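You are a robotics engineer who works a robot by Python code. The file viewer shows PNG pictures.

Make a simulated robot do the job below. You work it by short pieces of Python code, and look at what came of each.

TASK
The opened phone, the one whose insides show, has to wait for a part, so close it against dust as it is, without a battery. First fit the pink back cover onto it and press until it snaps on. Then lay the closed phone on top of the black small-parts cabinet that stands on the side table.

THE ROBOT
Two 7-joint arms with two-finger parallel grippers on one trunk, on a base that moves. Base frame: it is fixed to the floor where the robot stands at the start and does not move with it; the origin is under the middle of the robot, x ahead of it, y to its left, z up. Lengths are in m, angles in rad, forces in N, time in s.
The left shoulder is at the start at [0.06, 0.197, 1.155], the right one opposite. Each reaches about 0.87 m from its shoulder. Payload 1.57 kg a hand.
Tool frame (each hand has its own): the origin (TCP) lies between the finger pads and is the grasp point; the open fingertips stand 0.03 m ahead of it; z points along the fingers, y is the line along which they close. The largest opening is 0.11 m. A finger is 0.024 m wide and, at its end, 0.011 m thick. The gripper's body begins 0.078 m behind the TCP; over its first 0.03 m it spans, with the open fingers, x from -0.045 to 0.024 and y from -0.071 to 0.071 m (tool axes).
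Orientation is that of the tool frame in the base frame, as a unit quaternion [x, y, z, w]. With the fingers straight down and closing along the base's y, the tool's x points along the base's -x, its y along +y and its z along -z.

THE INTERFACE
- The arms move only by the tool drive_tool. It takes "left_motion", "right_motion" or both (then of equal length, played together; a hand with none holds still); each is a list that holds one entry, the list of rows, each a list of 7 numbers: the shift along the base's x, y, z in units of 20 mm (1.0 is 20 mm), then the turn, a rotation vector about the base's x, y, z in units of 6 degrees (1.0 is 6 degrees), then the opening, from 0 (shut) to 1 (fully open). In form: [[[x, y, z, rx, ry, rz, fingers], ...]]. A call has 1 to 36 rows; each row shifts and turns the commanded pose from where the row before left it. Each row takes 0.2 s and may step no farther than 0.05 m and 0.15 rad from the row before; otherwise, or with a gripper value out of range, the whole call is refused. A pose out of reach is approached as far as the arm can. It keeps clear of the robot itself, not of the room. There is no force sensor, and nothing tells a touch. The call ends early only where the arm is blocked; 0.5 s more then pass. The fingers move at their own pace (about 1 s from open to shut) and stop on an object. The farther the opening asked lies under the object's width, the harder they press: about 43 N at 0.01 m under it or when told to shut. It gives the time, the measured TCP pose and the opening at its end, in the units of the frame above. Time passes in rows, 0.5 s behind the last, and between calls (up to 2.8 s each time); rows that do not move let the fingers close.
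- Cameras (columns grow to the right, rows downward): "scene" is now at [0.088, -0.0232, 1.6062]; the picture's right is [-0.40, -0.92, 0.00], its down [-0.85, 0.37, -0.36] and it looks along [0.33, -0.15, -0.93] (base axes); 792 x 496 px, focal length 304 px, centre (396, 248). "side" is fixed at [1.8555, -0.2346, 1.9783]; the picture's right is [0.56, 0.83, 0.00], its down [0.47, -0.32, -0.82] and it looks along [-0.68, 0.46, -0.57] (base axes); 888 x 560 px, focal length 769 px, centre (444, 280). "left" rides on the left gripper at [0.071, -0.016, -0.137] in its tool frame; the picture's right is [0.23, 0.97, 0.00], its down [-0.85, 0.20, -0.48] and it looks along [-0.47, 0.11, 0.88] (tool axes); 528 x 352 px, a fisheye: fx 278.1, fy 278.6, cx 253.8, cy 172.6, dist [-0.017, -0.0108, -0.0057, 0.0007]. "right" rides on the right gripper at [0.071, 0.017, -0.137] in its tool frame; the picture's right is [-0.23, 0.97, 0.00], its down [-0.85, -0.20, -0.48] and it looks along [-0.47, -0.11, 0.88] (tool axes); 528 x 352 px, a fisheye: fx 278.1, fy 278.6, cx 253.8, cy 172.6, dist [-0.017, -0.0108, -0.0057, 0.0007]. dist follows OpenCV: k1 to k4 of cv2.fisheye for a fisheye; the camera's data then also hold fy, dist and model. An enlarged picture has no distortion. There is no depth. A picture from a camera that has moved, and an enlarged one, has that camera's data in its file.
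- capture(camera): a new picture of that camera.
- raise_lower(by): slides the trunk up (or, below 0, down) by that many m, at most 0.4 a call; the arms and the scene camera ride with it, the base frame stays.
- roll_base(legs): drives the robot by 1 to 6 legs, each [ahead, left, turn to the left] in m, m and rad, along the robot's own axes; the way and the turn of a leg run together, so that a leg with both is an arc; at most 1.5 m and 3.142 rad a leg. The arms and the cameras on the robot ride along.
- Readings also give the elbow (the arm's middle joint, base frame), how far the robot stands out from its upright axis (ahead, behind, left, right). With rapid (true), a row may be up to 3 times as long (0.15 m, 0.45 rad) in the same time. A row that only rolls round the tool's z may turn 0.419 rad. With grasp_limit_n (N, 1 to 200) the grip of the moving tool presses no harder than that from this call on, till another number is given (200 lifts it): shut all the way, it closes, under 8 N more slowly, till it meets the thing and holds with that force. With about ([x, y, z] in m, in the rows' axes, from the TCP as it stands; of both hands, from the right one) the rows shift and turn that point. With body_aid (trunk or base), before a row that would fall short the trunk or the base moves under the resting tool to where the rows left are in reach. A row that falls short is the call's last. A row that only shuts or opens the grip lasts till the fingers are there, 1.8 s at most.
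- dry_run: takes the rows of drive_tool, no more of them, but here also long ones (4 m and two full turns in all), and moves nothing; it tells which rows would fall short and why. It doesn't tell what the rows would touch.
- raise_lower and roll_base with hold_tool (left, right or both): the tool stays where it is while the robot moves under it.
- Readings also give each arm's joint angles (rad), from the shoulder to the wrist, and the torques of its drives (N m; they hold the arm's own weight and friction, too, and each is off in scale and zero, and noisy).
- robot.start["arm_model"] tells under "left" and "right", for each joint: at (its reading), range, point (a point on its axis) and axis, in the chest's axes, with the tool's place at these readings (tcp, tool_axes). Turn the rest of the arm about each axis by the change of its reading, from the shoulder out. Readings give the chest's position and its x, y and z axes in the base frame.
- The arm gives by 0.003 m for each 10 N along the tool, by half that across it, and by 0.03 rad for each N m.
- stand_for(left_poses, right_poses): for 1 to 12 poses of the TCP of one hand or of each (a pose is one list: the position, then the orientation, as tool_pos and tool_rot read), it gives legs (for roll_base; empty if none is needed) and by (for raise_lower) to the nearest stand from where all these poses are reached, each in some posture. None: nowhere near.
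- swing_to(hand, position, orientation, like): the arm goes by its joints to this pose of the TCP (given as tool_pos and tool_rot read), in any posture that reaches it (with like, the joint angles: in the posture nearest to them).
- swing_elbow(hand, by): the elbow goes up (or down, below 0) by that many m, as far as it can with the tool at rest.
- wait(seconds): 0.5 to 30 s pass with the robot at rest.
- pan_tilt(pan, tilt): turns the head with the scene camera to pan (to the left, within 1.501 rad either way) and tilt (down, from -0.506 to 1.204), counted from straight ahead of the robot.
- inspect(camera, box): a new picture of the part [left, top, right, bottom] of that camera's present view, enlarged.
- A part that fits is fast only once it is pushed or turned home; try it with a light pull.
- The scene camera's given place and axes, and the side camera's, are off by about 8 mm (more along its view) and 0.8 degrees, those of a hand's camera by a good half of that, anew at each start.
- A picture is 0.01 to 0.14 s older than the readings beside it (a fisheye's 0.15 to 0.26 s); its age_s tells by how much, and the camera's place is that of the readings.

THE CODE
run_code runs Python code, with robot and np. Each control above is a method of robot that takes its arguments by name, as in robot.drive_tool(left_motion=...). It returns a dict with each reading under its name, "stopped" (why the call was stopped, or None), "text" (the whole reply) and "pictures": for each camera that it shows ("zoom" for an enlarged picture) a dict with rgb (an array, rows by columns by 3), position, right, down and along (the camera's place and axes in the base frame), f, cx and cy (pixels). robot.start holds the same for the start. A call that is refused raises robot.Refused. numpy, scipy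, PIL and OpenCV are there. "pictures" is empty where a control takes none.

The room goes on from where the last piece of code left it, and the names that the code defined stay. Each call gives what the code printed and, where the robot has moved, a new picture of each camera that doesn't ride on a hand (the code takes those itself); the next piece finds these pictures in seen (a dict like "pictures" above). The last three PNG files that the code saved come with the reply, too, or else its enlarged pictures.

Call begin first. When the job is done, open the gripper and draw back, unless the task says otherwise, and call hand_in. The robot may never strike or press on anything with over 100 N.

Request:
begin()

```text
The code runs in /workdir/runs/start0.
clock: 0.0
left_tool_pos: [0.4993, 0.2768, 0.9626]
left_tool_rot: [0.0, 1.0, 0.0, -0.001]
left_grip_width: 0.1099
left_joint angles: [0.155, 0.565, -0.03, 1.773, 0.023, 0.803, -0.195]
left_joint torques: [0.06, -16.24, 0.78, -7.72, 0.39, -0.01, -0.22]
left_elbow: [0.2552, 0.2279, 1.3996]
right_tool_pos: [0.3607, -0.1205, 0.9923]
right_tool_rot: [0.001, 1.0, 0.0, -0.001]
right_grip_width: 0.1098
right_joint angles: [-0.188, 0.168, 0.061, 2.299, -0.017, 0.675, 0.262]
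right_joint torques: [-0.68, -8.06, 0.22, -4.96, -0.07, 0.0, 0.03]
right_elbow: [0.144, -0.1789, 1.4542]
trunk travel left (down, up): [-0.65, 0.34]
robot x, y, heading: [-0.0004, -0.0019, 0.001]
stands out: [0.548, 0.312, 0.348, 0.291]
chest position: [0.0026, -0.0003, 1.1539]
chest axes: [[1.0, 0.0, -0.002], [0.0, 1.0, -0.0005], [0.002, 0.0005, 1.0]]
head pan, tilt: [-0.414, 1.201]
at 0 s; pictures: scene, side
```

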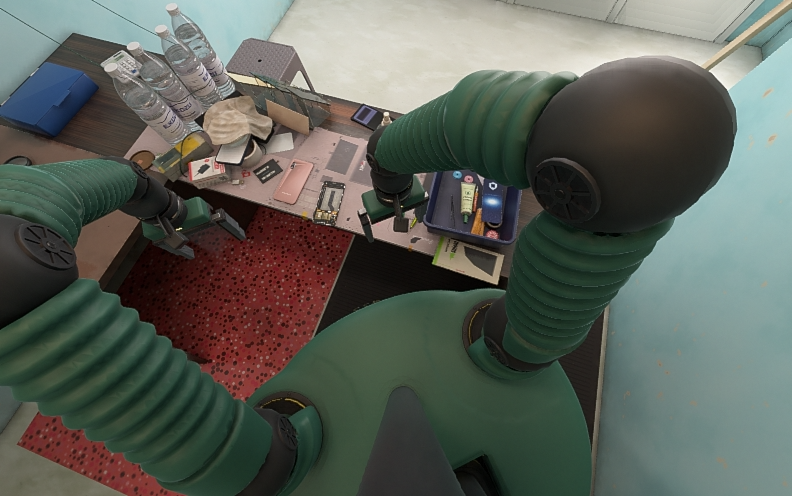

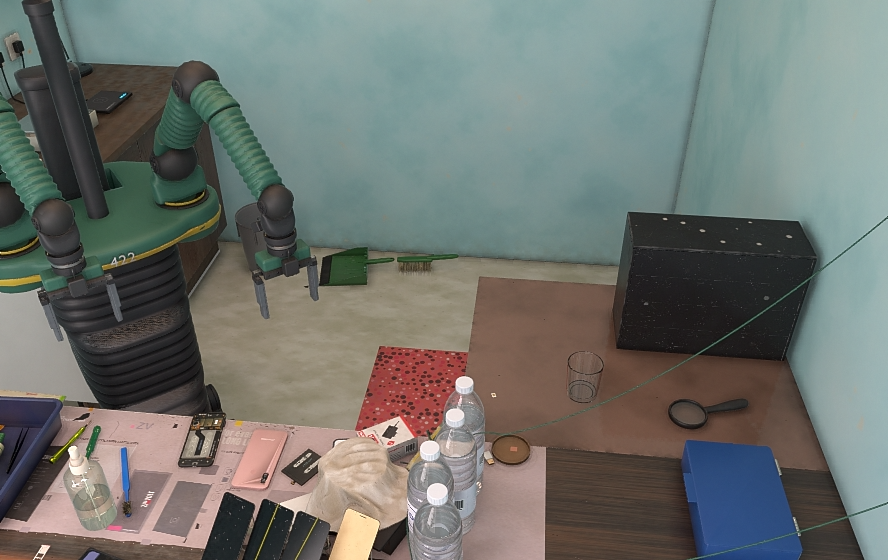

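```python
from PIL import Image
def save(p,n): Image.fromarray(p['rgb']).save(n)
r=robot.inspect(camera='scene',box=[250,140,380,240]); z1=r['pictures']['zoom']; save(z1,'a.png')
r=robot.inspect(camera='side',box=[160,395,330,510]); z2=r['pictures']['zoom']; save(z2,'b.png')
print({k:v for k,v in z1.items() if k!='rgb'}, z1['rgb'].shape)
print({k:v for k,v in z2.items() if k!='rgb'})
print(robot.start.keys())
print(robot.start['arm_model'])
print({k:{a:b for a,b in v.items() if a!='rgb'} for k,v in robot.start['pictures'].items()})
```

```text
{'position': array([ 0.088 , -0.0232,  1.6062]), 'right': array([-0.4018, -0.9157,  0.0013]), 'down': array([-0.8542,  0.3743, -0.3608]), 'along': array([ 0.3299, -0.1461, -0.9326]), 'f': 1508.4, 'cx': 797.8, 'cy': 535.7, 'age_s': 0.028} (496, 792, 3)
{'position': array([ 1.8555, -0.2346,  1.9783]), 'right': array([0.5639, 0.8259, 0.    ]), 'down': array([ 0.4736, -0.3233, -0.8193]), 'along': array([-0.6766,  0.462 , -0.5734]), 'f': 3746.1, 'cx': 1413.0, 'cy': -560.0, 'age_s': 0.031}
dict_keys(['stopped', 'text', 'clock', 'left_tool_pos', 'left_tool_rot', 'left_grip_width', 'left_joint angles', 'left_joint torques', 'left_elbow', 'right_tool_pos', 'right_tool_rot', 'right_grip_width', 'right_joint angles', 'right_joint torques', 'right_elbow', 'trunk travel left (down, up)', 'robot x, y, heading', 'stands out', 'chest position', 'chest axes', 'head pan, tilt', 'pictures', 'arm_model'])
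{'left': {'at': [0.15586, 0.56496, -0.0295, 1.77378, 0.02234, 0.80215, -0.19618], 'range': [[-2.25147, 2.25147], [-0.31416, 2.70526], [-2.56563, 2.56563], [0.03491, 2.56563], [-2.86234, 2.86234], [-2.00713, 2.00713], [-3.00197, 3.00197]], 'point': [[0.0579, 0.1967, -0.0988], [0.0577, 0.1966, 0.0012], [0.1068, 0.2043, 0.08], [0.2509, 0.228, 0.245], [0.3451, 0.2459, 0.2019], [0.4939, 0.2754, 0.0562], [0.4941, 0.2755, -0.0138]], 'axis': [[-0.002, -0.0005, 1.0], [-0.1551, 0.9879, 0.0002], [-0.5271, -0.0826, -0.8458], [-0.1797, 0.9836, 0.0159], [-0.7072, -0.1405, 0.6929], [-0.1949, 0.9808, -0.0001], [-0.003, -0.0004, 1.0]], 'slides': [False, False, False, False, False, False, False], 'tcp': [0.4947, 0.2755, -0.1868], 'tool_axes': [[-1.0, 0.0001, -0.003], [0.0001, 1.0, 0.0004], [0.003, 0.0004, -1.0]]}, 'right': {'at': [-0.18919, 0.16703, 0.06074, 2.29808, -0.01676, 0.67597, 0.26197], 'range': [[-2.25147, 2.25147], [-0.31416, 2.70526], [-2.56563, 2.56563], [0.03491, 2.56563], [-2.86234, 2.86234], [-2.00713, 2.00713], [-3.00197, 3.00197]], 'point': [[0.0579, -0.1977, -0.099], [0.0577, -0.1978, 0.001], [0.0727, -0.1949, 0.0929], [0.1417, -0.1795, 0.3016], [0.2285, -0.1569, 0.2468], [0.3562, -0.1227, 0.0831], [0.3564, -0.1227, 0.0131]], 'axis': [[0.002, 0.0005, -1.0], [-0.188, 0.9822, 0.0001], [0.1612, 0.0307, 0.9864], [-0.2464, 0.9691, 0.0101], [0.6067, 0.1624, -0.7782], [-0.259, 0.9659, -0.0004], [0.0031, 0.0004, -1.0]], 'slides': [False, False, False, False, False, False, False], 'tcp': [0.3569, -0.1226, -0.1599], 'tool_axes': [[-1.0, 0.0, -0.0031], [0.0, 1.0, 0.0004], [0.0031, 0.0004, -1.0]]}}
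{'scene': {'position': array([ 0.088 , -0.0232,  1.6062]), 'right': array([-0.4018, -0.9157,  0.0013]), 'down': array([-0.8542,  0.3743, -0.3608]), 'along': array([ 0.3299, -0.1461, -0.9326]), 'f': 304.1, 'cx': 396.0, 'cy': 248.0, 'age_s': 0.028}, 'right': {'position': array([ 0.2891, -0.1043,  1.1304]), 'right': array([ 0.2262,  0.974 , -0.0016]), 'down': array([ 0.8564, -0.1981,  0.4768]), 'along': array([ 0.4642, -0.1092, -0.879 ]), 'f': 278.1, 'cx': 253.8, 'cy': 172.6, 'fy': 278.6, 'dist': array([-0.017 , -0.0108, -0.0057,  0.0007]), 'model': 'fisheye', 'age_s': 0.197}, 'left': {'position': array([0.4266, 0.2617, 1.1014]), 'right': array([-0.2266,  0.974 , -0.002 ]), 'down': array([0.8553, 0.1999, 0.478 ]), 'along': array([ 0.466 ,  0.1065, -0.8783]), 'f': 278.1, 'cx': 253.8, 'cy': 172.6, 'fy': 278.6, 'dist': array([-0.017 , -0.0108, -0.0057,  0.0007]), 'model': 'fisheye', 'age_s': 0.171}, 'side': {'position': array([ 1.8555, -0.2346,  1.9783]), 'right': array([0.5639, 0.8259, 0.    ]), 'down': array([ 0.4736, -0.3233, -0.8193]), 'along': array([-0.6766,  0.462 , -0.5734]), 'f': 769.3, 'cx': 444.0, 'cy': 280.0, 'age_s': 0.031}}
at 0 s; pictures: a.png, b.png
```

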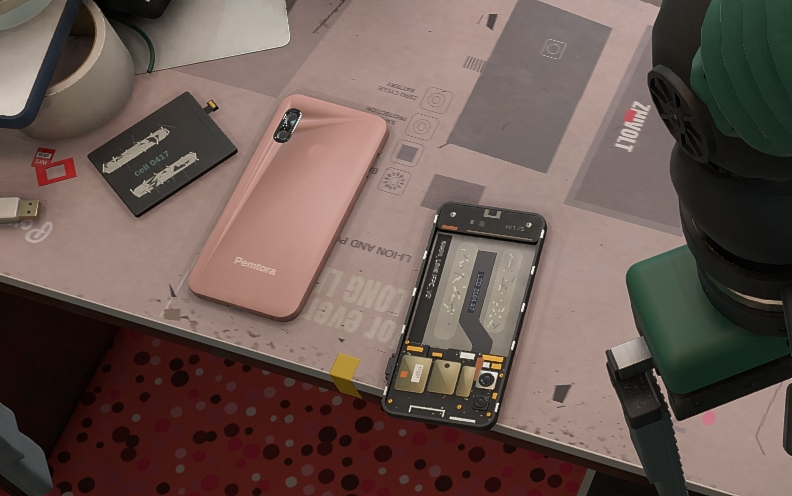

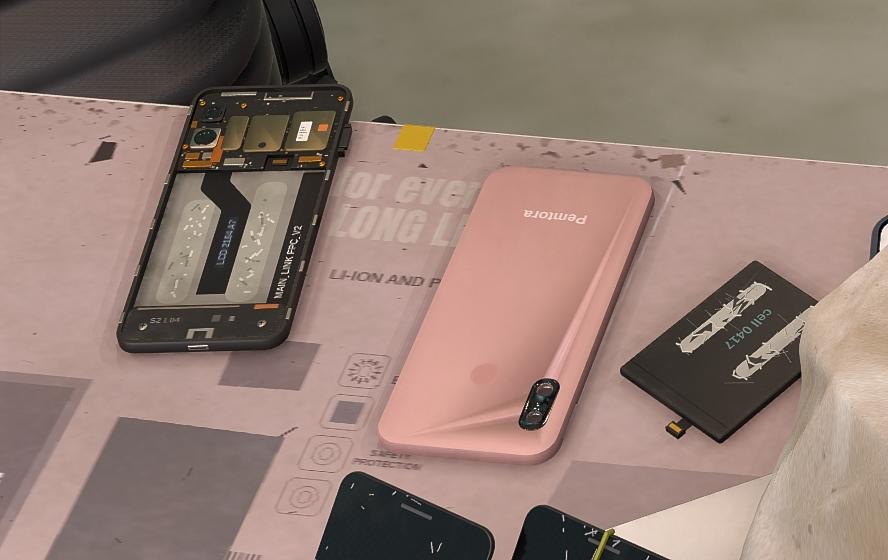

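```python
import cv2
from scipy.spatial.transform import Rotation as Rot
def ray(p,u,v):
    if p.get('model')=='fisheye':
        K=np.array([[p['f'],0,p['cx']],[0,p['fy'],p['cy']],[0,0,1.]])
        x,y=cv2.fisheye.undistortPoints(np.array([[[u,v]]],float),K,np.array(p['dist'],float))[0,0]
    else:
        x=(u-p['cx'])/p['f']; y=(v-p['cy'])/p['f']
    d=x*np.array(p['right'])+y*np.array(p['down'])+np.array(p['along'])
    return np.array(p['position']),d/np.linalg.norm(d)
def onz(p,u,v,z):
    o,d=ray(p,u,v); return o+d*(z-o[2])/d[2]
def tri(*obs):
    A=np.zeros((3,3));b=np.zeros(3);R=[]
    for p,u,v in obs:
        o,d=ray(p,u,v);M=np.eye(3)-np.outer(d,d);A+=M;b+=M@o;R.append((o,M))
    x=np.linalg.solve(A,b)
    return x,[float(np.linalg.norm(M@(x-o))) for o,M in R]
def proj(p,X):
    X=np.atleast_2d(X)-np.array(p['position'])
    c=np.stack([X@p['right'],X@p['down'],X@p['along']],1)
    if p.get('model')=='fisheye':
        K=np.array([[p['f'],0,p['cx']],[0,p['fy'],p['cy']],[0,0,1.]])
        return cv2.fisheye.distortPoints((c[:,:2]/c[:,2:])[None],K,np.array(p['dist'],float))[0]
    return c[:,:2]/c[:,2:]*p['f']+[p['cx'],p['cy']]
np.set_printoptions(precision=4,suppress=True)
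for n,a,b in [('phone cam',(487,380),(205,137)),('usb',(492,213),(200,334)),('cover cam',(288,124),(540,404)),('logo',(255,266),(556,217)),('yellow',(346,366),(414,138)),('chip',(561,393),(103,151)),('sq',(405,153),(346,412))]:
    print(n,*tri((z1,*a),(z2,*b)))
for c in ['left','right']:
    p=robot.capture(camera=c)['pictures'][c]; save(p,c+'.png')
r=robot.inspect(camera='side',box=[590,180,850,380]); z3=r['pictures']['zoom']; save(z3,'b.png')
```

```text
phone cam [ 0.5622 -0.0133  0.7599] [0.006192570763415938, 0.006192570763415919]
usb [ 0.6749 -0.0561  0.7623] [0.007168524608987201, 0.007168524608987198]
cover cam [0.7942 0.046  0.7649] [0.007538061977857569, 0.007538061977857499]
logo [0.6988 0.0961 0.7622] [0.006104018014849405, 0.006104018014849475]
yellow [0.6106 0.0651 0.7544] [0.006146552772019582, 0.006146552772019568]
chip [ 0.5381 -0.0529  0.7539] [0.006160263957989792, 0.006160263957989783]
sq [ 0.7459 -0.0193  0.7577] [0.006569852986925385, 0.006569852986925365]
at 0 s; pictures: left.png, right.png, b.png
```

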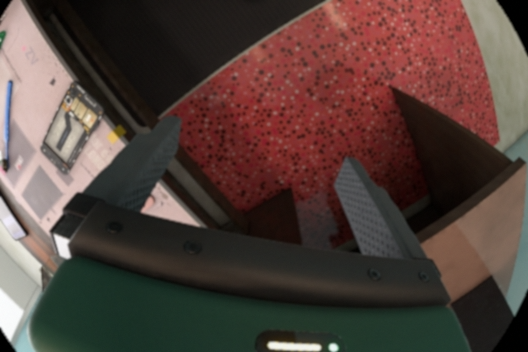

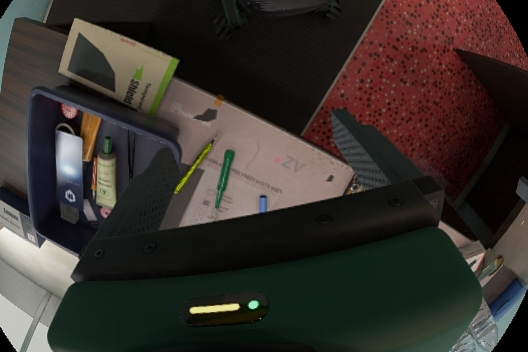

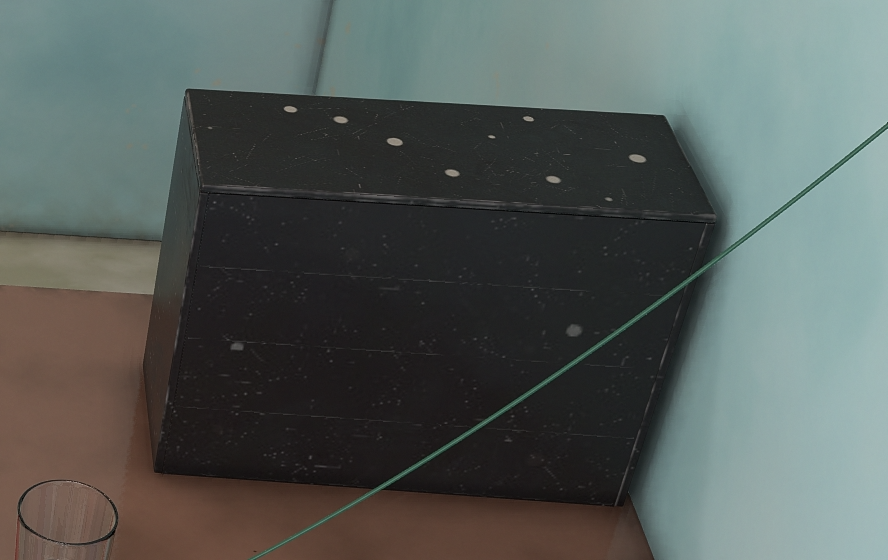

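```python
r=robot.pan_tilt(pan=1.1,tilt=0.75)
p=robot.capture(camera='scene')['pictures']['scene']; s_left=p; save(p,'a.png')
r=robot.pan_tilt(pan=0.1,tilt=0.9)
p=robot.capture(camera='scene')['pictures']['scene']; s_mid=p
print(r['text'])
r=robot.inspect(camera='scene',box=[300,140,520,300]); z4=r['pictures']['zoom']; save(z4,'b.png')
for n,uv in [('ph far L',(440,200)),('ph far R',(549,213)),('ph near R',(497,432)),('ph near L',(381,416)),('cv far L',(283,92)),('cv far R',(393,113)),('cv near R',(298,320)),('cv near L',(183,289))]:
    print(n,onz(z1,*uv,0.763))
```

```text
clock: 3.7
left_tool_pos: [0.4991, 0.2769, 0.9623]
left_tool_rot: [0.0, 1.0, -0.001, -0.001]
left_grip_width: 0.1099
left_joint angles: [0.157, 0.565, -0.03, 1.773, 0.023, 0.803, -0.197]
left_joint torques: [0.12, -16.2, 0.78, -7.78, 0.39, 0.0, -0.18]
left_elbow: [0.2552, 0.2279, 1.3996]
right_tool_pos: [0.3604, -0.1205, 0.992]
right_tool_rot: [0.001, 1.0, -0.001, -0.001]
right_grip_width: 0.1098
right_joint angles: [-0.19, 0.168, 0.061, 2.299, -0.017, 0.675, 0.264]
right_joint torques: [-0.74, -8.12, 0.24, -4.96, -0.04, -0.01, 0.03]
right_elbow: [0.144, -0.1789, 1.4542]
trunk travel left (down, up): [-0.65, 0.34]
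robot x, y, heading: [-0.0004, -0.0019, 0.001]
stands out: [0.548, 0.312, 0.348, 0.291]
chest position: [0.0027, -0.0003, 1.1539]
chest axes: [[1.0, 0.0, -0.002], [0.0, 1.0, -0.0005], [0.002, 0.0005, 1.0]]
head pan, tilt: [0.099, 0.902]
ph far L [ 0.6965 -0.0353  0.763 ]
ph far R [ 0.6585 -0.0972  0.763 ]
ph near R [ 0.5233 -0.0132  0.763 ]
ph near L [0.5623 0.0488 0.763 ]
cv far L [0.8204 0.0342 0.763 ]
cv far R [ 0.7743 -0.0285  0.763 ]
cv near R [0.6478 0.0761 0.763 ]
cv near L [0.699  0.1368 0.763 ]
at 4 s; pictures: scene, side, a.png, b.png
```

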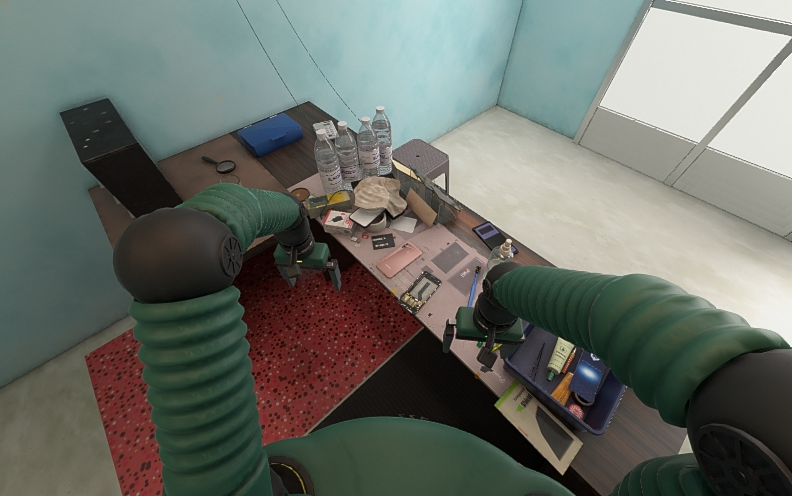

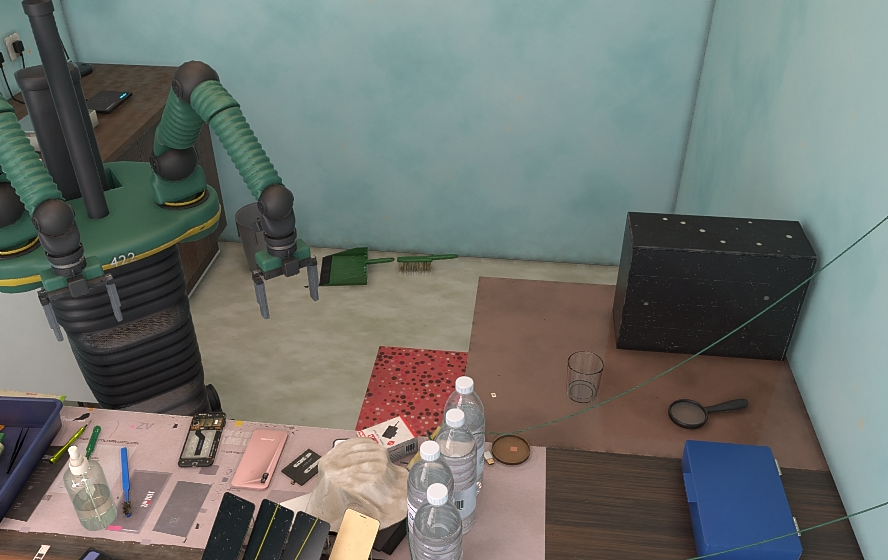

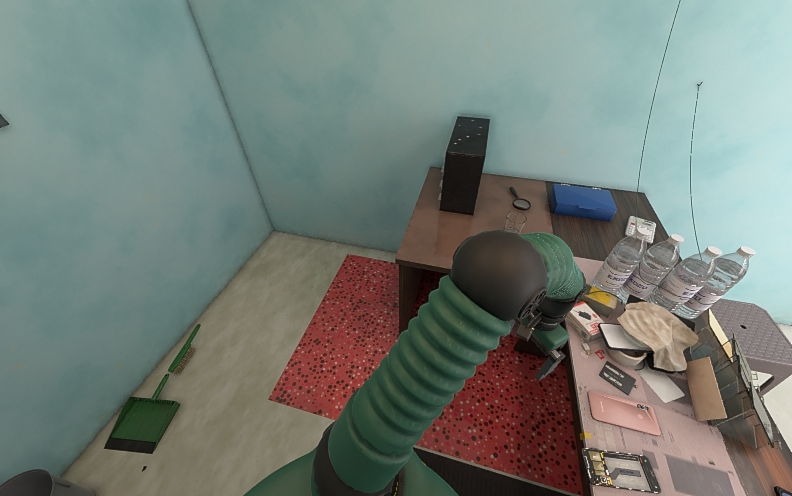

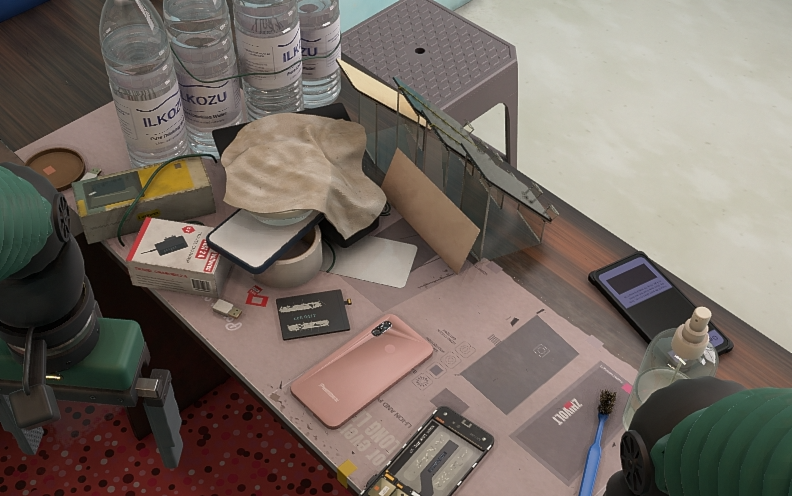

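```python
ST={'r':r}
GR={'left':1.0,'right':1.0}
def upd(r):
    if 'left_tool_pos' in r: ST['r']=r
    return r
def pose(h):
    r=ST['r']; return np.array(r[h+'_tool_pos'],float),Rot.from_quat(r[h+'_tool_rot'])
R0=Rot.from_quat([0,1,0,0])
def ori(yaw,pitch=0,roll=0):
    return Rot.from_euler('z',yaw,degrees=True)*R0*Rot.from_euler('y',pitch,degrees=True)*Rot.from_euler('x',roll,degrees=True)
def mkrows(dp,rv,g,step=0.03,astep=0.12,n=None):
    if n is None: n=int(max(1,np.ceil(np.linalg.norm(dp)/step),np.ceil(np.linalg.norm(rv)/astep)))
    return [[*map(float,np.array(dp)/n/0.02),*map(float,np.degrees(rv)/n/6),float(g)] for _ in range(n)]
def drive(h,rows,**k):
    for i in range(0,len(rows),36):
        r=upd(robot.drive_tool(**{h+'_motion':[rows[i:i+36]]},**k))
        GR[h]=rows[i:i+36][-1][6]
        if r['stopped']: print('STOPPED',r['stopped']); break
    return r
def show(h):
    p,R=pose(h); M=R.as_matrix(); r=ST['r']
    print(h,p,'yaw %.2f'%np.degrees(np.arctan2(-M[0,1],M[1,1])),'z',M[:,2],'w',r[h+'_grip_width'],'q',r[h+'_joint angles'],'tq',r[h+'_joint torques'])
def goto(h,p=None,R=None,g=None,step=0.03,astep=0.12,hold=0,**k):
    p0,Rc=pose(h)
    dp=np.zeros(3) if p is None else np.array(p)-p0
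    rv=np.zeros(3) if R is None else (R*Rc.inv()).as_rotvec()
    g=GR[h] if g is None else g
    r=drive(h,mkrows(dp,rv,g,step,astep)+[[0,0,0,0,0,0,g]]*hold,**k); show(h); return r
def rel(h,dp=(0,0,0),rv=(0,0,0),g=None,step=0.03,astep=0.12,hold=0,n=None,**k):
    g=GR[h] if g is None else g
    r=drive(h,mkrows(np.array(dp,float),np.radians(np.array(rv,float)),g,step,astep,n)+[[0,0,0,0,0,0,g]]*hold,**k); show(h); return r
def cap(c,n=None):
    r=upd(robot.capture(camera=c)); p=r['pictures'][c]
    if c in('left','right'): p['tool']=pose(c)
    if n: save(p,n)
    return p
def zoom(c,box,n=None):
    r=upd(robot.inspect(camera=c,box=[int(b) for b in box])); p=r['pictures']['zoom']
    if c in('left','right'): p['tool']=pose(c)
    if n: save(p,n)
    return p
goto('right',[0.33,-0.28,1.02],ori(-10))
goto('left',[0.55,0.2,0.98],ori(-20))
goto('left',[0.66,0.02,0.92],ori(-35),hold=2)
L1=cap('left','a.png')
print({k:v for k,v in L1.items() if k!='rgb'})
```

```text
Traceback (most recent call last):
  File "code4", line 42, in <module>
    goto('right',[0.33,-0.28,1.02],ori(-10))
    ~~~~^^^^^^^^^^^^^^^^^^^^^^^^^^^^^^^^^^^^
  File "code4", line 24, in goto
    p0,Rc=pose(h)
          ~~~~^^^
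  File "code4", line 7, in pose
    r=ST['r']; return np.array(r[h+'_tool_pos'],float),Rot.from_quat(r[h+'_tool_rot'])
                               ~^^^^^^^^^^^^^^^
KeyError: 'right_tool_pos'
at 4 s; pictures: none, as the robot has not moved
```

```python
upd(robot.wait(seconds=0.5))
goto('right',[0.33,-0.28,1.02],ori(-10))
goto('left',[0.55,0.2,0.98],ori(-20))
goto('left',[0.66,0.02,0.92],ori(-35),hold=2)
L1=cap('left','a.png')
print({k:v for k,v in L1.items() if k!='rgb'})
```

```text
right [ 0.3279 -0.2817  1.0219] yaw -9.87 z [ 0.0025  0.0058 -1.    ] w 0.1098 q [0.126, 0.012, -0.187, 2.365, 0.012, 0.763, -0.148] tq [-0.7, -6.21, 0.16, -5.81, -0.07, 0.05, 0.04]
left [0.5501 0.1991 0.9829] yaw -19.92 z [-0.0013  0.0043 -1.    ] w 0.1099 q [0.047, 0.651, 0.063, 1.545, -0.051, 0.944, -0.314] tq [0.18, -17.69, 1.22, -8.11, 0.39, -0.01, -0.15]
left [0.6581 0.0187 0.9218] yaw -35.02 z [ 0.0013 -0.0025 -1.    ] w 0.1099 q [-0.264, 1.332, 0.117, 0.445, -0.117, 1.361, -0.298] tq [0.24, -22.37, 1.26, -8.74, 0.43, -0.08, -0.15]
{'position': array([0.5902, 0.0476, 1.0583]), 'right': array([ 0.374 ,  0.9275, -0.0008]), 'down': array([ 0.8124, -0.3273,  0.4826]), 'along': array([ 0.4473, -0.1811, -0.8758]), 'f': 278.1, 'cx': 253.8, 'cy': 172.6, 'fy': 278.6, 'dist': array([-0.017 , -0.0108, -0.0057,  0.0007]), 'model': 'fisheye', 'age_s': 0.169, 'tool': (array([0.6581, 0.0187, 0.9218]), Rotation.from_matrix(array([[-0.8189,  0.5739,  0.0013],
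                            [ 0.5739,  0.8189, -0.0025],
                            [-0.0025, -0.0013, -1.    ]])))}
at 11 s; pictures: scene, side, a.png
```

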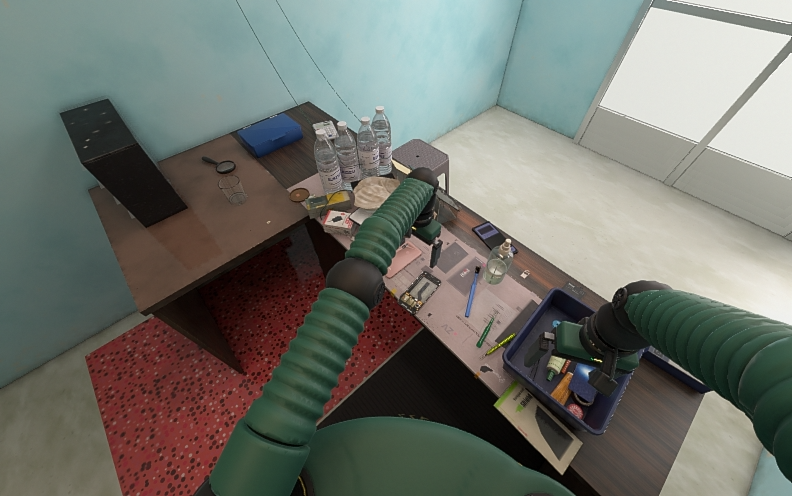

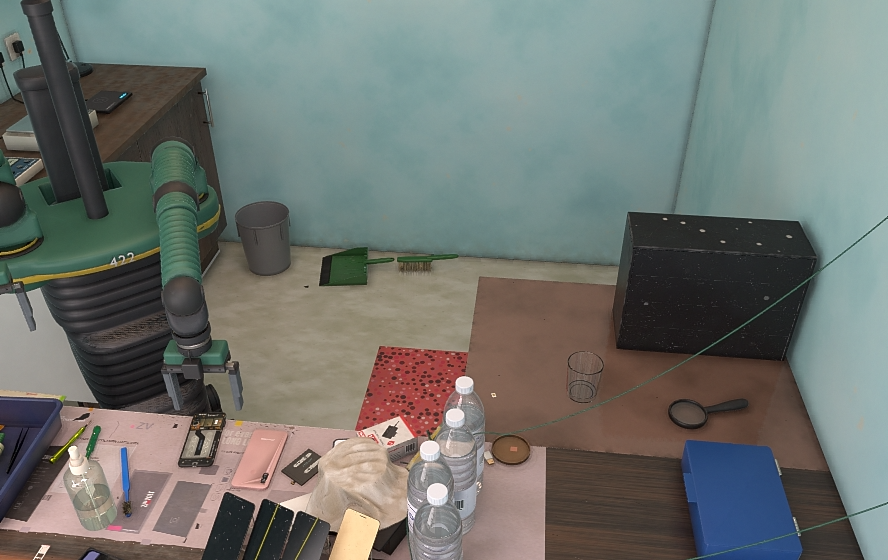

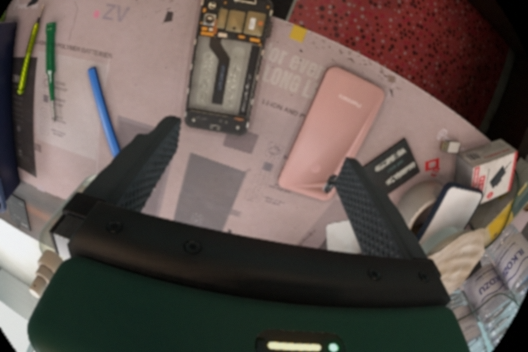

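```python
for uv in [(480,277),(467,400),(545,448),(0,392),(350,429)]:
    X=onz(robot.start['pictures']['side'],*uv,0.755); print(uv,X,'u,v',X[0]*0.826-X[1]*0.564,X[0]*0.564+X[1]*0.826)
goto('left',[0.38,0.2,1.02],ori(0))
r=upd(robot.roll_base(legs=[[0.182,0.178,0],[0,0,-0.6]]))
print(r['text'])
upd(robot.pan_tilt(pan=0.2,tilt=1.1))
```

```text
(480, 277) [0.4566 0.8422 0.755 ] u,v -0.09784360192423863 0.9531600668447032
(467, 400) [0.8334 0.5265 0.755 ] u,v 0.3914523149728765 0.9049272019627066
(545, 448) [1.0439 0.5781 0.755 ] u,v 0.5361704331289454 1.066290386486265
(0, 392) [ 0.2076 -0.3436  0.755 ] u,v 0.36528323054078665 -0.16674855454270204
(350, 429) [0.7631 0.2641 0.755 ] u,v 0.48131220009506515 0.6485360510956755
left [0.3799 0.2017 1.019 ] yaw 0.11 z [ 0.004 -0.004 -1.   ] w 0.1099 q [-0.012, 0.126, -0.03, 2.236, 0.012, 0.777, -0.024] tq [-0.42, -10.51, 0.89, -7.88, 0.31, 0.05, -0.14]
clock: 17.5
left_tool_pos: [0.6048, 0.1345, 1.0191]
left_tool_rot: [0.292, 0.956, -0.001, 0.0]
left_grip_width: 0.1099
left_joint angles: [-0.014, 0.126, -0.03, 2.238, 0.01, 0.778, -0.023]
left_joint torques: [0.15, -10.72, 0.78, -7.8, 0.36, -0.04, -0.17]
left_elbow: [0.4035, 0.2688, 1.4605]
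right_tool_pos: [0.2946, -0.2382, 1.0216]
right_tool_rot: [0.373, 0.928, 0.002, 0.0]
right_grip_width: 0.1098
right_joint angles: [0.124, 0.016, -0.185, 2.361, 0.007, 0.763, -0.143]
right_joint torques: [-0.81, -5.97, 0.21, -5.56, -0.01, 0.0, 0.03]
right_elbow: [0.1434, -0.0474, 1.464]
trunk travel left (down, up): [-0.65, 0.34]
robot x, y, heading: [0.1798, 0.1807, -0.594]
stands out: [0.423, 0.324, 0.306, 0.355]
chest position: [0.1819, 0.1788, 1.1533]
chest axes: [[0.8286, -0.5598, -0.001], [0.5598, 0.8286, 0.0014], [0.0001, -0.0018, 1.0]]
head pan, tilt: [0.099, 0.902]
at 19 s; pictures: scene, side
```

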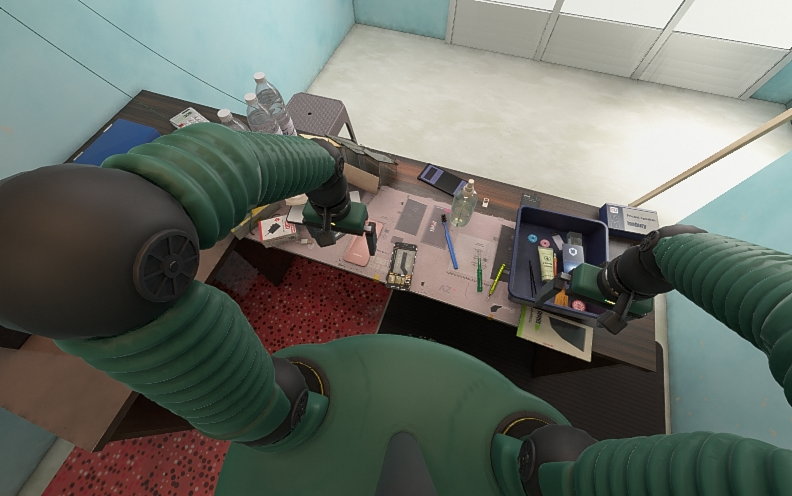

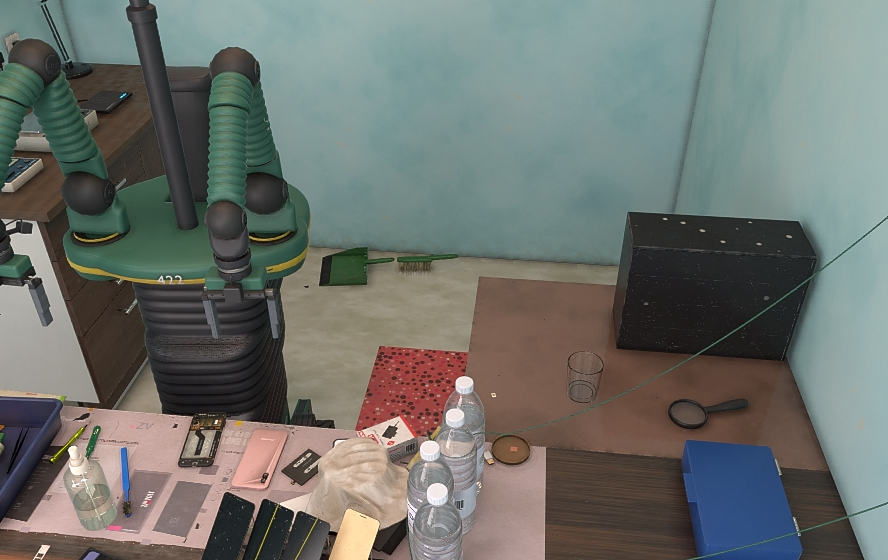

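```python
goto('left',[0.60,-0.018,0.87],ori(-32),hold=3)
P1=cap('left','a.png')
P1z=zoom('left',[130,0,400,200],'b.png')
print({k:v for k,v in P1z.items() if k!='rgb'})
print({k:v for k,v in P1.items() if k!='rgb'})
```

```text
left [ 0.6008 -0.0198  0.8673] yaw -32.16 z [-0.0008  0.0044 -1.    ] w 0.1099 q [-0.305, 0.73, 0.005, 1.892, -0.01, 0.522, 0.349] tq [0.55, -16.86, 1.22, -6.44, 0.43, -0.09, -0.21]
{'position': array([0.5309, 0.0058, 1.0044]), 'right': array([0.3275, 0.9448, 0.0034]), 'down': array([ 0.8293, -0.2891,  0.4782]), 'along': array([ 0.4528, -0.1538, -0.8783]), 'f': 414.1, 'cx': 236.2, 'cy': 412.9, 'age_s': 0.172, 'tool': (array([ 0.6008, -0.0198,  0.8673]), Rotation.from_matrix(array([[-0.8466,  0.5323, -0.0008],
                            [ 0.5323,  0.8466,  0.0044],
                            [ 0.003 ,  0.0033, -1.    ]])))}
{'position': array([0.5309, 0.0058, 1.0044]), 'right': array([0.3275, 0.9448, 0.0034]), 'down': array([ 0.8293, -0.2891,  0.4782]), 'along': array([ 0.4528, -0.1538, -0.8783]), 'f': 278.1, 'cx': 253.8, 'cy': 172.6, 'fy': 278.6, 'dist': array([-0.017 , -0.0108, -0.0057,  0.0007]), 'model': 'fisheye', 'age_s': 0.172, 'tool': (array([ 0.6008, -0.0198,  0.8673]), Rotation.from_matrix(array([[-0.8466,  0.5323, -0.0008],
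                            [ 0.5323,  0.8466,  0.0044],
                            [ 0.003 ,  0.0033, -1.    ]])))}
at 21 s; pictures: scene, side, a.png, b.png
```

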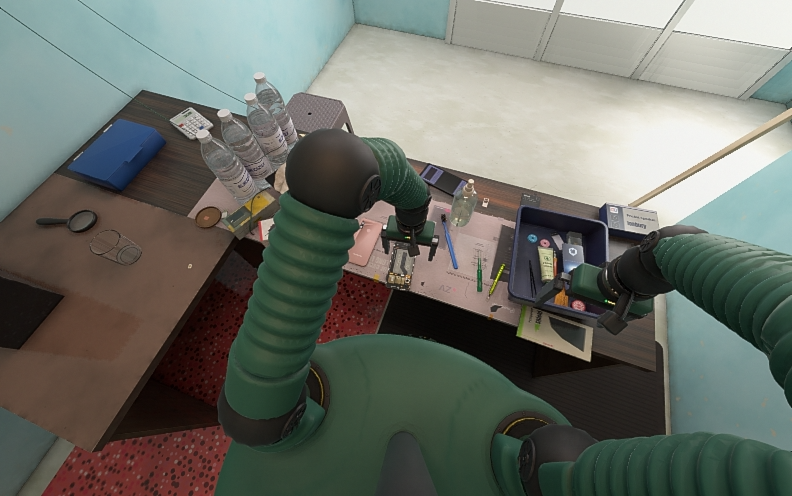

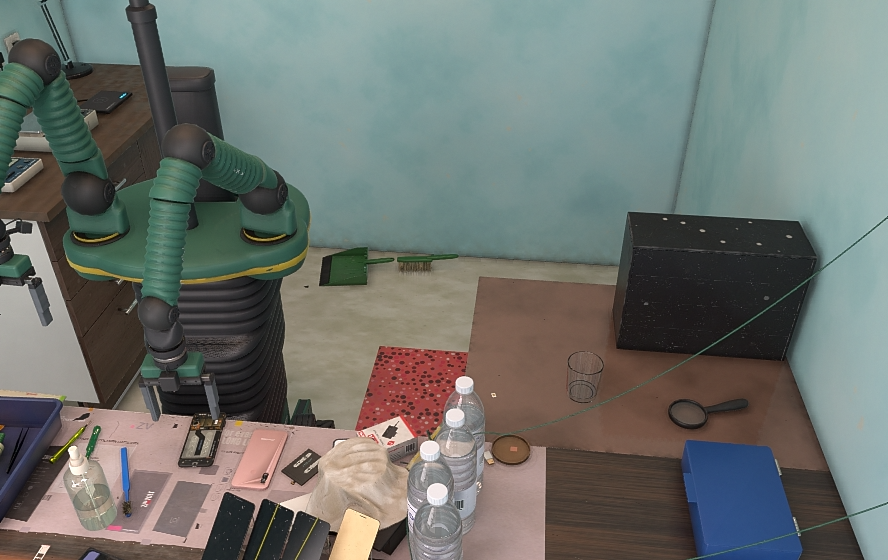

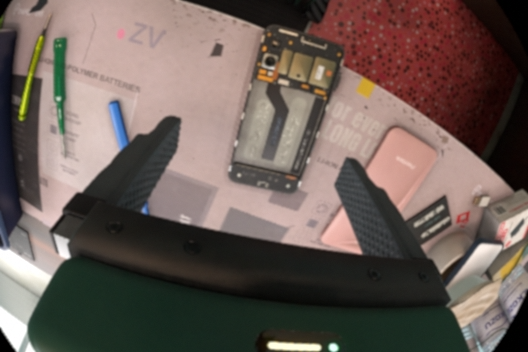

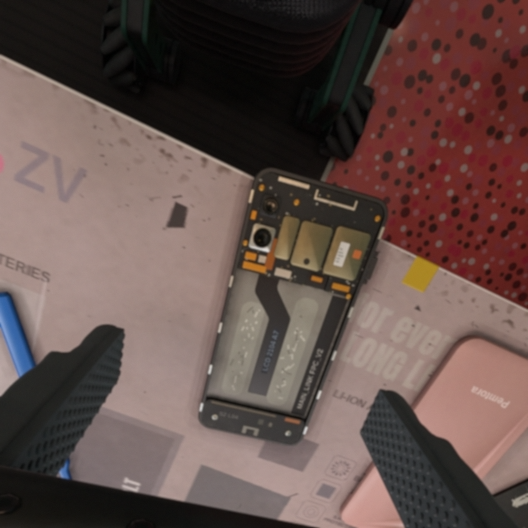

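```python
V=[P1z]
plan=[([0.63,-0.037,0.83],-32),([0.68,0.03,0.87],-32),([0.66,0.0,0.86],10),([0.66,0.0,0.86],55),([0.66,0.0,0.86],100),([0.64,-0.02,0.87],140),([0.70,0.05,0.87],140),([0.735,0.055,0.85],140)]
for p,y in plan:
    goto('left',p,ori(y),hold=3)
    V.append(zoom('left',[130,0,400,220]))
ims=[v['rgb'] for v in V]
print([i.shape for i in ims])
def grid(ims,nc):
    h=max(i.shape[0] for i in ims); w=max(i.shape[1] for i in ims); nr=-(-len(ims)//nc)
    G=np.zeros((h*nr,w*nc,3),np.uint8)
    for k,i in enumerate(ims): G[k//nc*h:k//nc*h+i.shape[0],k%nc*w:k%nc*w+i.shape[1]]=i
    return G
Image.fromarray(grid(ims,3)).save('a.png')
```

```text
left [ 0.6298 -0.0352  0.8305] yaw -31.69 z [-0.0025 -0.0014 -1.    ] w 0.1099 q [-0.274, 0.88, 0.007, 1.737, -0.007, 0.522, 0.325] tq [-0.07, -18.48, 0.91, -6.34, 0.39, -0.09, -0.17]
left [0.68   0.0286 0.8718] yaw -32.16 z [-0.0011 -0.0038 -1.    ] w 0.1099 q [-0.079, 0.757, 0.024, 1.808, -0.024, 0.572, 0.147] tq [-0.29, -16.96, 0.99, -6.65, 0.4, -0.04, -0.14]
left [ 0.6591 -0.0003  0.86  ] yaw 9.98 z [ 0.0035  0.0063 -1.    ] w 0.1099 q [-0.307, 0.805, -0.161, 1.775, 0.202, 0.579, 0.792] tq [-0.22, -17.69, -0.21, -6.91, 0.34, 0.04, -0.17]
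left [0.6593 0.0003 0.8595] yaw 55.18 z [ 0.0028 -0.0053 -1.    ] w 0.1099 q [-0.436, 0.826, -0.333, 1.784, 0.443, 0.6, 1.388] tq [0.49, -17.65, -0.72, -6.58, 0.48, 0.01, -0.2]
left [0.6603 0.0001 0.8608] yaw 99.82 z [-0.0043  0.001  -1.    ] w 0.1099 q [-0.517, 0.855, -0.443, 1.772, 0.571, 0.646, 2.077] tq [0.04, -17.57, -1.76, -6.35, 0.38, -0.06, -0.21]
left [ 0.6414 -0.0217  0.8699] yaw 139.87 z [ 0.0033  0.0031 -1.    ] w 0.1099 q [-0.517, 0.812, -0.356, 1.772, 0.435, 0.635, 2.943] tq [0.43, -17.14, -1.1, -6.7, 0.43, -0.01, -0.22]
left [0.699  0.0518 0.8691] yaw 140.12 z [-0.0051 -0.0024 -1.    ] w 0.1099 q [-0.367, 0.822, -0.438, 1.794, 0.545, 0.651, 2.646] tq [-0.13, -17.16, -1.94, -6.95, 0.34, 0.0, -0.14]
left [0.7345 0.0537 0.8509] yaw 140.12 z [ 0.0019 -0.0007 -1.    ] w 0.1099 q [-0.295, 0.922, -0.429, 1.656, 0.553, 0.682, 2.618] tq [-0.14, -18.37, -1.85, -6.5, 0.38, -0.11, -0.18]
[(528, 528, 3), (528, 528, 3), (528, 528, 3), (528, 528, 3), (528, 528, 3), (528, 528, 3), (528, 528, 3), (528, 528, 3), (528, 528, 3)]
at 36 s; pictures: scene, side, a.png
```

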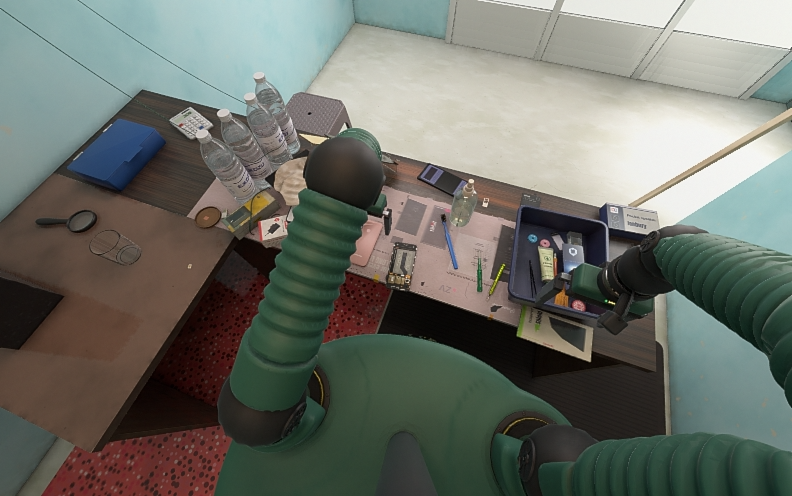

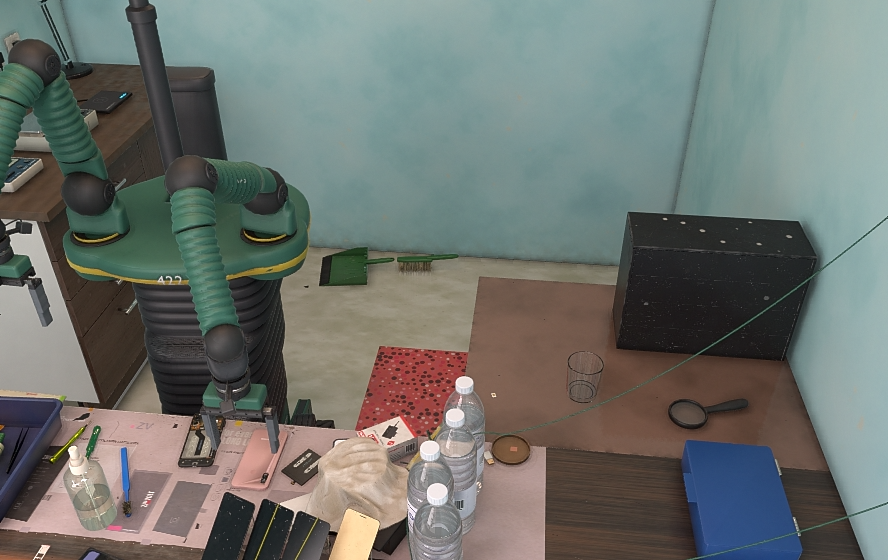

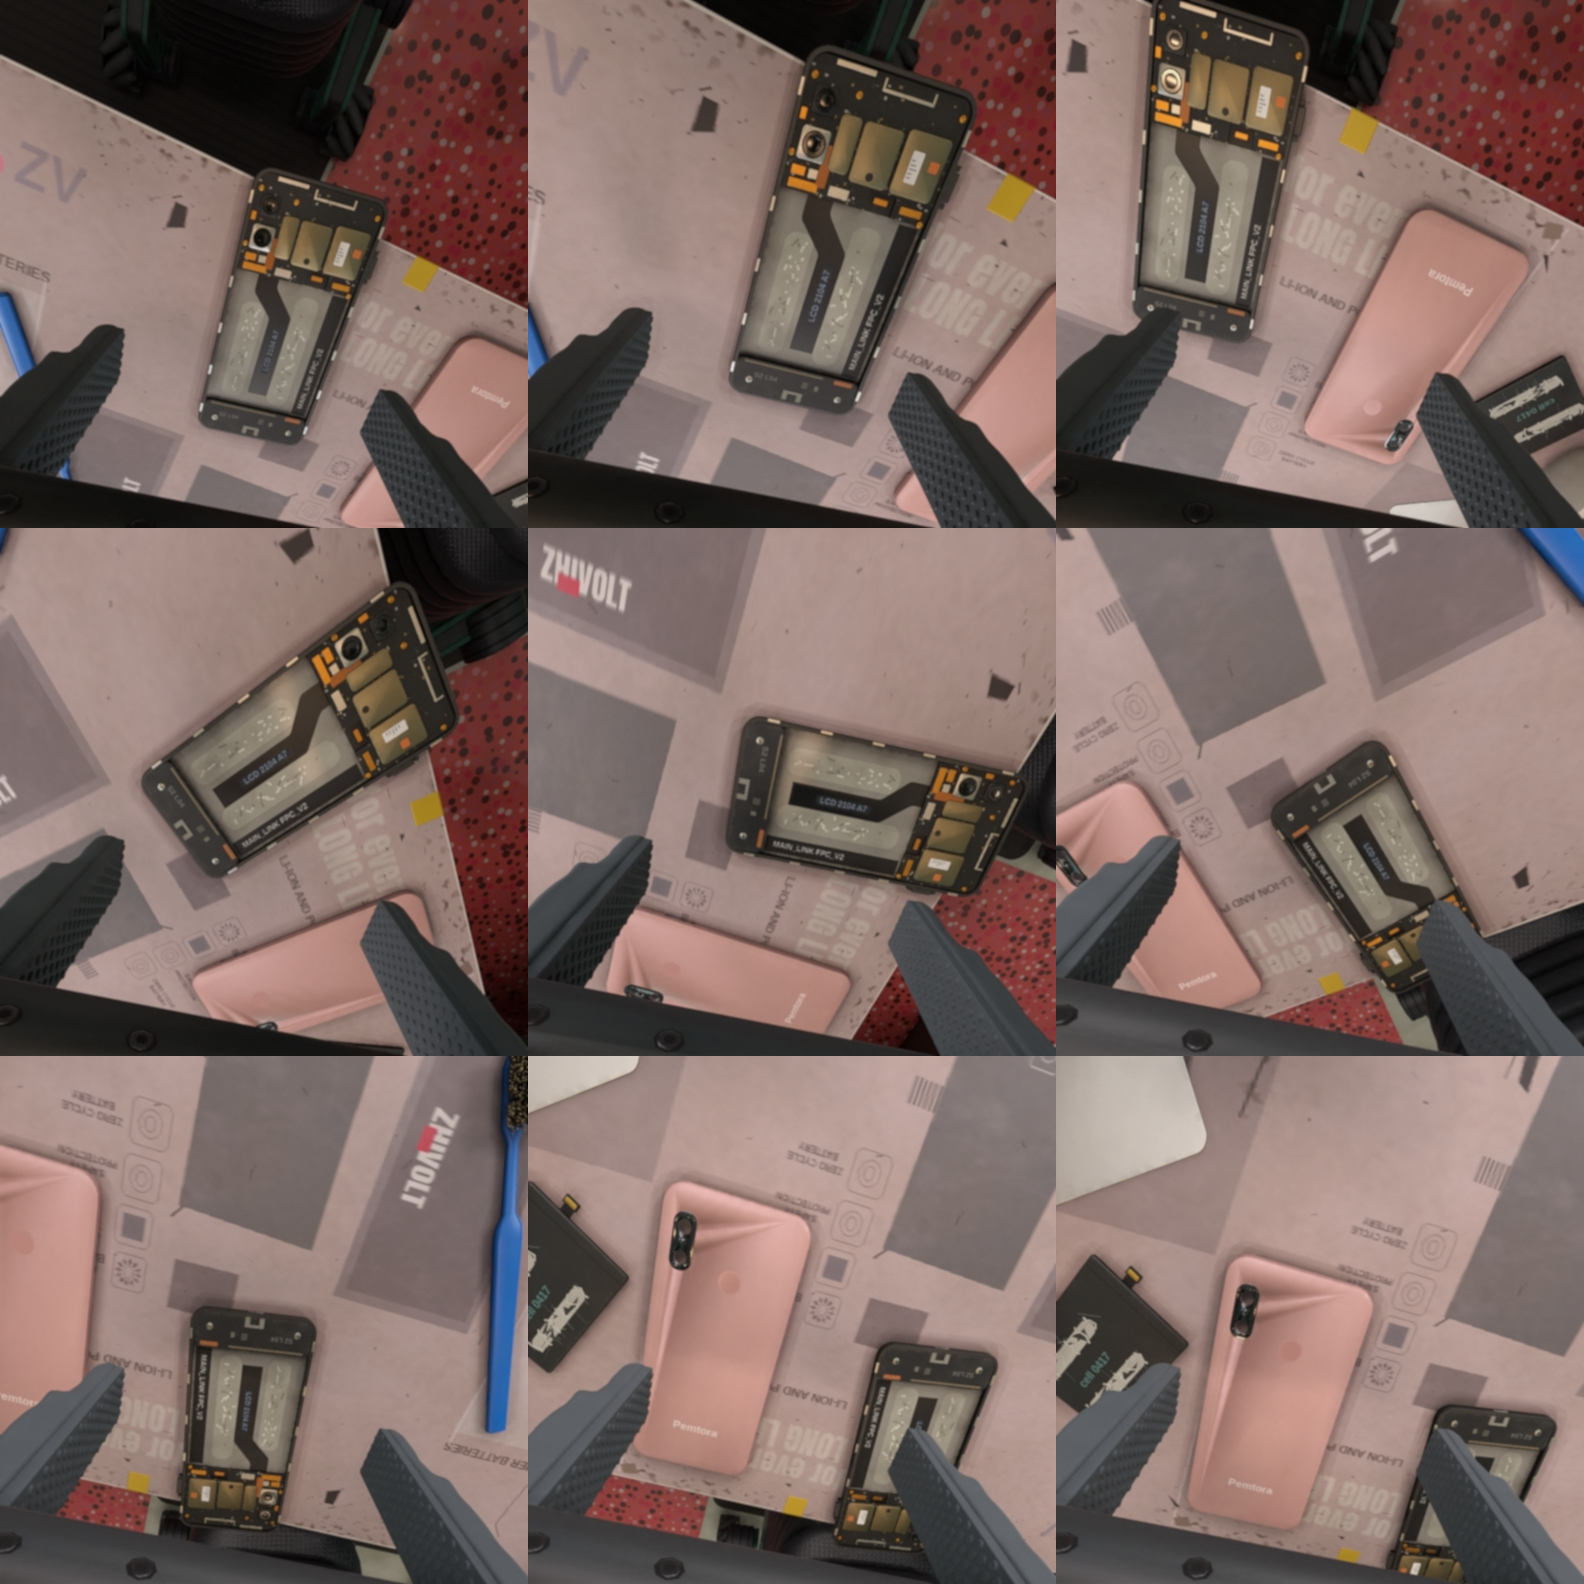

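```python
def camR(p): return np.stack([p['right'],p['down'],p['along']],1)
for v in V:
    t,R=v['tool']; print(R.inv().apply(v['position']-t), (R.inv()*Rot.from_matrix(camR(v))).as_rotvec(degrees=True))
def ortho(p,c,yaw,z,size=(0.3,0.3),res=0.0004):
    # image up = direction yaw ; right = yaw-90
    W,H=int(size[0]/res),int(size[1]/res)
    a=np.radians(yaw); up=np.array([np.cos(a),np.sin(a)]); rt=np.array([np.sin(a),-np.cos(a)])
    jj,ii=np.meshgrid(np.arange(W),np.arange(H))
    XY=np.array(c[:2])+((jj-W/2)*res)[...,None]*rt-((ii-H/2)*res)[...,None]*up
    X=np.concatenate([XY,np.full((H,W,1),z)],2)
    uv=proj(p,X.reshape(-1,3)).reshape(H,W,2).astype(np.float32)
    return cv2.remap(p['rgb'],uv[...,0]-0.5,uv[...,1]-0.5,cv2.INTER_CUBIC),X,uv
sift=cv2.SIFT_create(contrastThreshold=0.015)
def feats(v,c=(0.68,0.0),z=0.757):
    im,X,uv=ortho(v,c,-32,z,(0.42,0.42),0.0004)
    h,w=v['rgb'].shape[:2]
    m=((uv[...,0]>4)&(uv[...,0]<w-4)&(uv[...,1]>4)&(uv[...,1]<h-4)).astype(np.uint8)
    k,d=sift.detectAndCompute(cv2.cvtColor(im,cv2.COLOR_RGB2GRAY),m)
    P=np.array([q.pt for q in k],np.float32)
    g=lambda A:np.stack([cv2.remap(A[...,i].astype(np.float32),P[:,:1],P[:,1:],cv2.INTER_LINEAR)[:,0] for i in range(2)],1)
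    return g(uv),g(X),d
F=[feats(v) for v in V]
def match(Fa,Fb,tol=0.02):
    ms=cv2.BFMatcher().knnMatch(Fa[2],Fb[2],k=2)
    return [(m.queryIdx,m.trainIdx) for m,n in ms if m.distance<0.7*n.distance and np.linalg.norm(Fa[1][m.queryIdx]-Fb[1][m.trainIdx])<tol]
M=[]
for i in range(len(V)):
    for j in range(i+1,len(V)):
        mm=match(F[i],F[j]); M+=[(i,j,F[i][0][a],F[j][0][b]) for a,b in mm]
        print(i,j,len(mm),np.median([F[i][1][a]-F[j][1][b] for a,b in mm],0) if mm else '',end=' | ')
```

```text
[ 0.0732 -0.0151 -0.1369] [-24.1921 -19.268   75.2332]
[ 0.0714 -0.0162 -0.1364] [-24.209  -19.2068  75.1897]
[ 0.0725 -0.0155 -0.1357] [-24.1669 -19.1352  75.2423]
[ 0.0711 -0.0157 -0.1371] [-24.0041 -19.0969  75.2867]
[ 0.0715 -0.0173 -0.1372] [-24.2571 -19.1428  75.1917]
[ 0.0705 -0.0168 -0.1367] [-24.1613 -19.1808  75.2434]
[ 0.0703 -0.0171 -0.1364] [-24.3117 -19.2672  75.1932]
[ 0.0705 -0.0184 -0.1373] [-24.1901 -19.1729  75.1626]
[ 0.0727 -0.0192 -0.1376] [-24.2109 -19.1541  75.1345]
0 1 344 [0.0005 0.0005] | 0 2 278 [0.0034 0.0008] | 0 3 299 [ 0.008  -0.0026] | 0 4 243 [ 0.0134 -0.0005] | 0 5 167 [0.0171 0.0028] | 0 6 174 [0.0155 0.0087] | 0 7 53 [0.0165 0.0103] | 0 8 44 [0.0156 0.0102] | 1 2 280 [0.0028 0.0001] | 1 3 349 [ 0.0074 -0.0032] | 1 4 246 [ 0.013  -0.0011] | 1 5 175 [0.0168 0.0021] | 1 6 142 [0.0151 0.0079] | 1 7 51 [0.0162 0.0095] | 1 8 54 [0.0152 0.0096] | 2 3 315 [ 0.0046 -0.0032] | 2 4 260 [ 0.0101 -0.001 ] | 2 5 227 [0.0138 0.0023] | 2 6 221 [0.0123 0.0079] | 2 7 153 [0.0137 0.0097] | 2 8 121 [0.0126 0.0098] | 3 4 353 [0.0056 0.0021] | 3 5 243 [0.0092 0.0054] | 3 6 188 [0.0077 0.0112] | 3 7 156 [0.0091 0.0127] | 3 8 87 [0.0079 0.0124] | 4 5 302 [0.0039 0.0033] | 4 6 256 [0.0023 0.0091] | 4 7 179 [0.0039 0.0102] | 4 8 115 [0.0027 0.0099] | 5 6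 347 [-0.0016  0.0057] | 5 7 287 [0.0008 0.0063] | 5 8 208 [-0.0006  0.0062] | 6 7 275 [0.0025 0.0008] | 6 8 192 [0.0008 0.0008] | 7 8 373 [-0.0011  0.0001] |
at 36 s; pictures: none, as the robot has not moved
```

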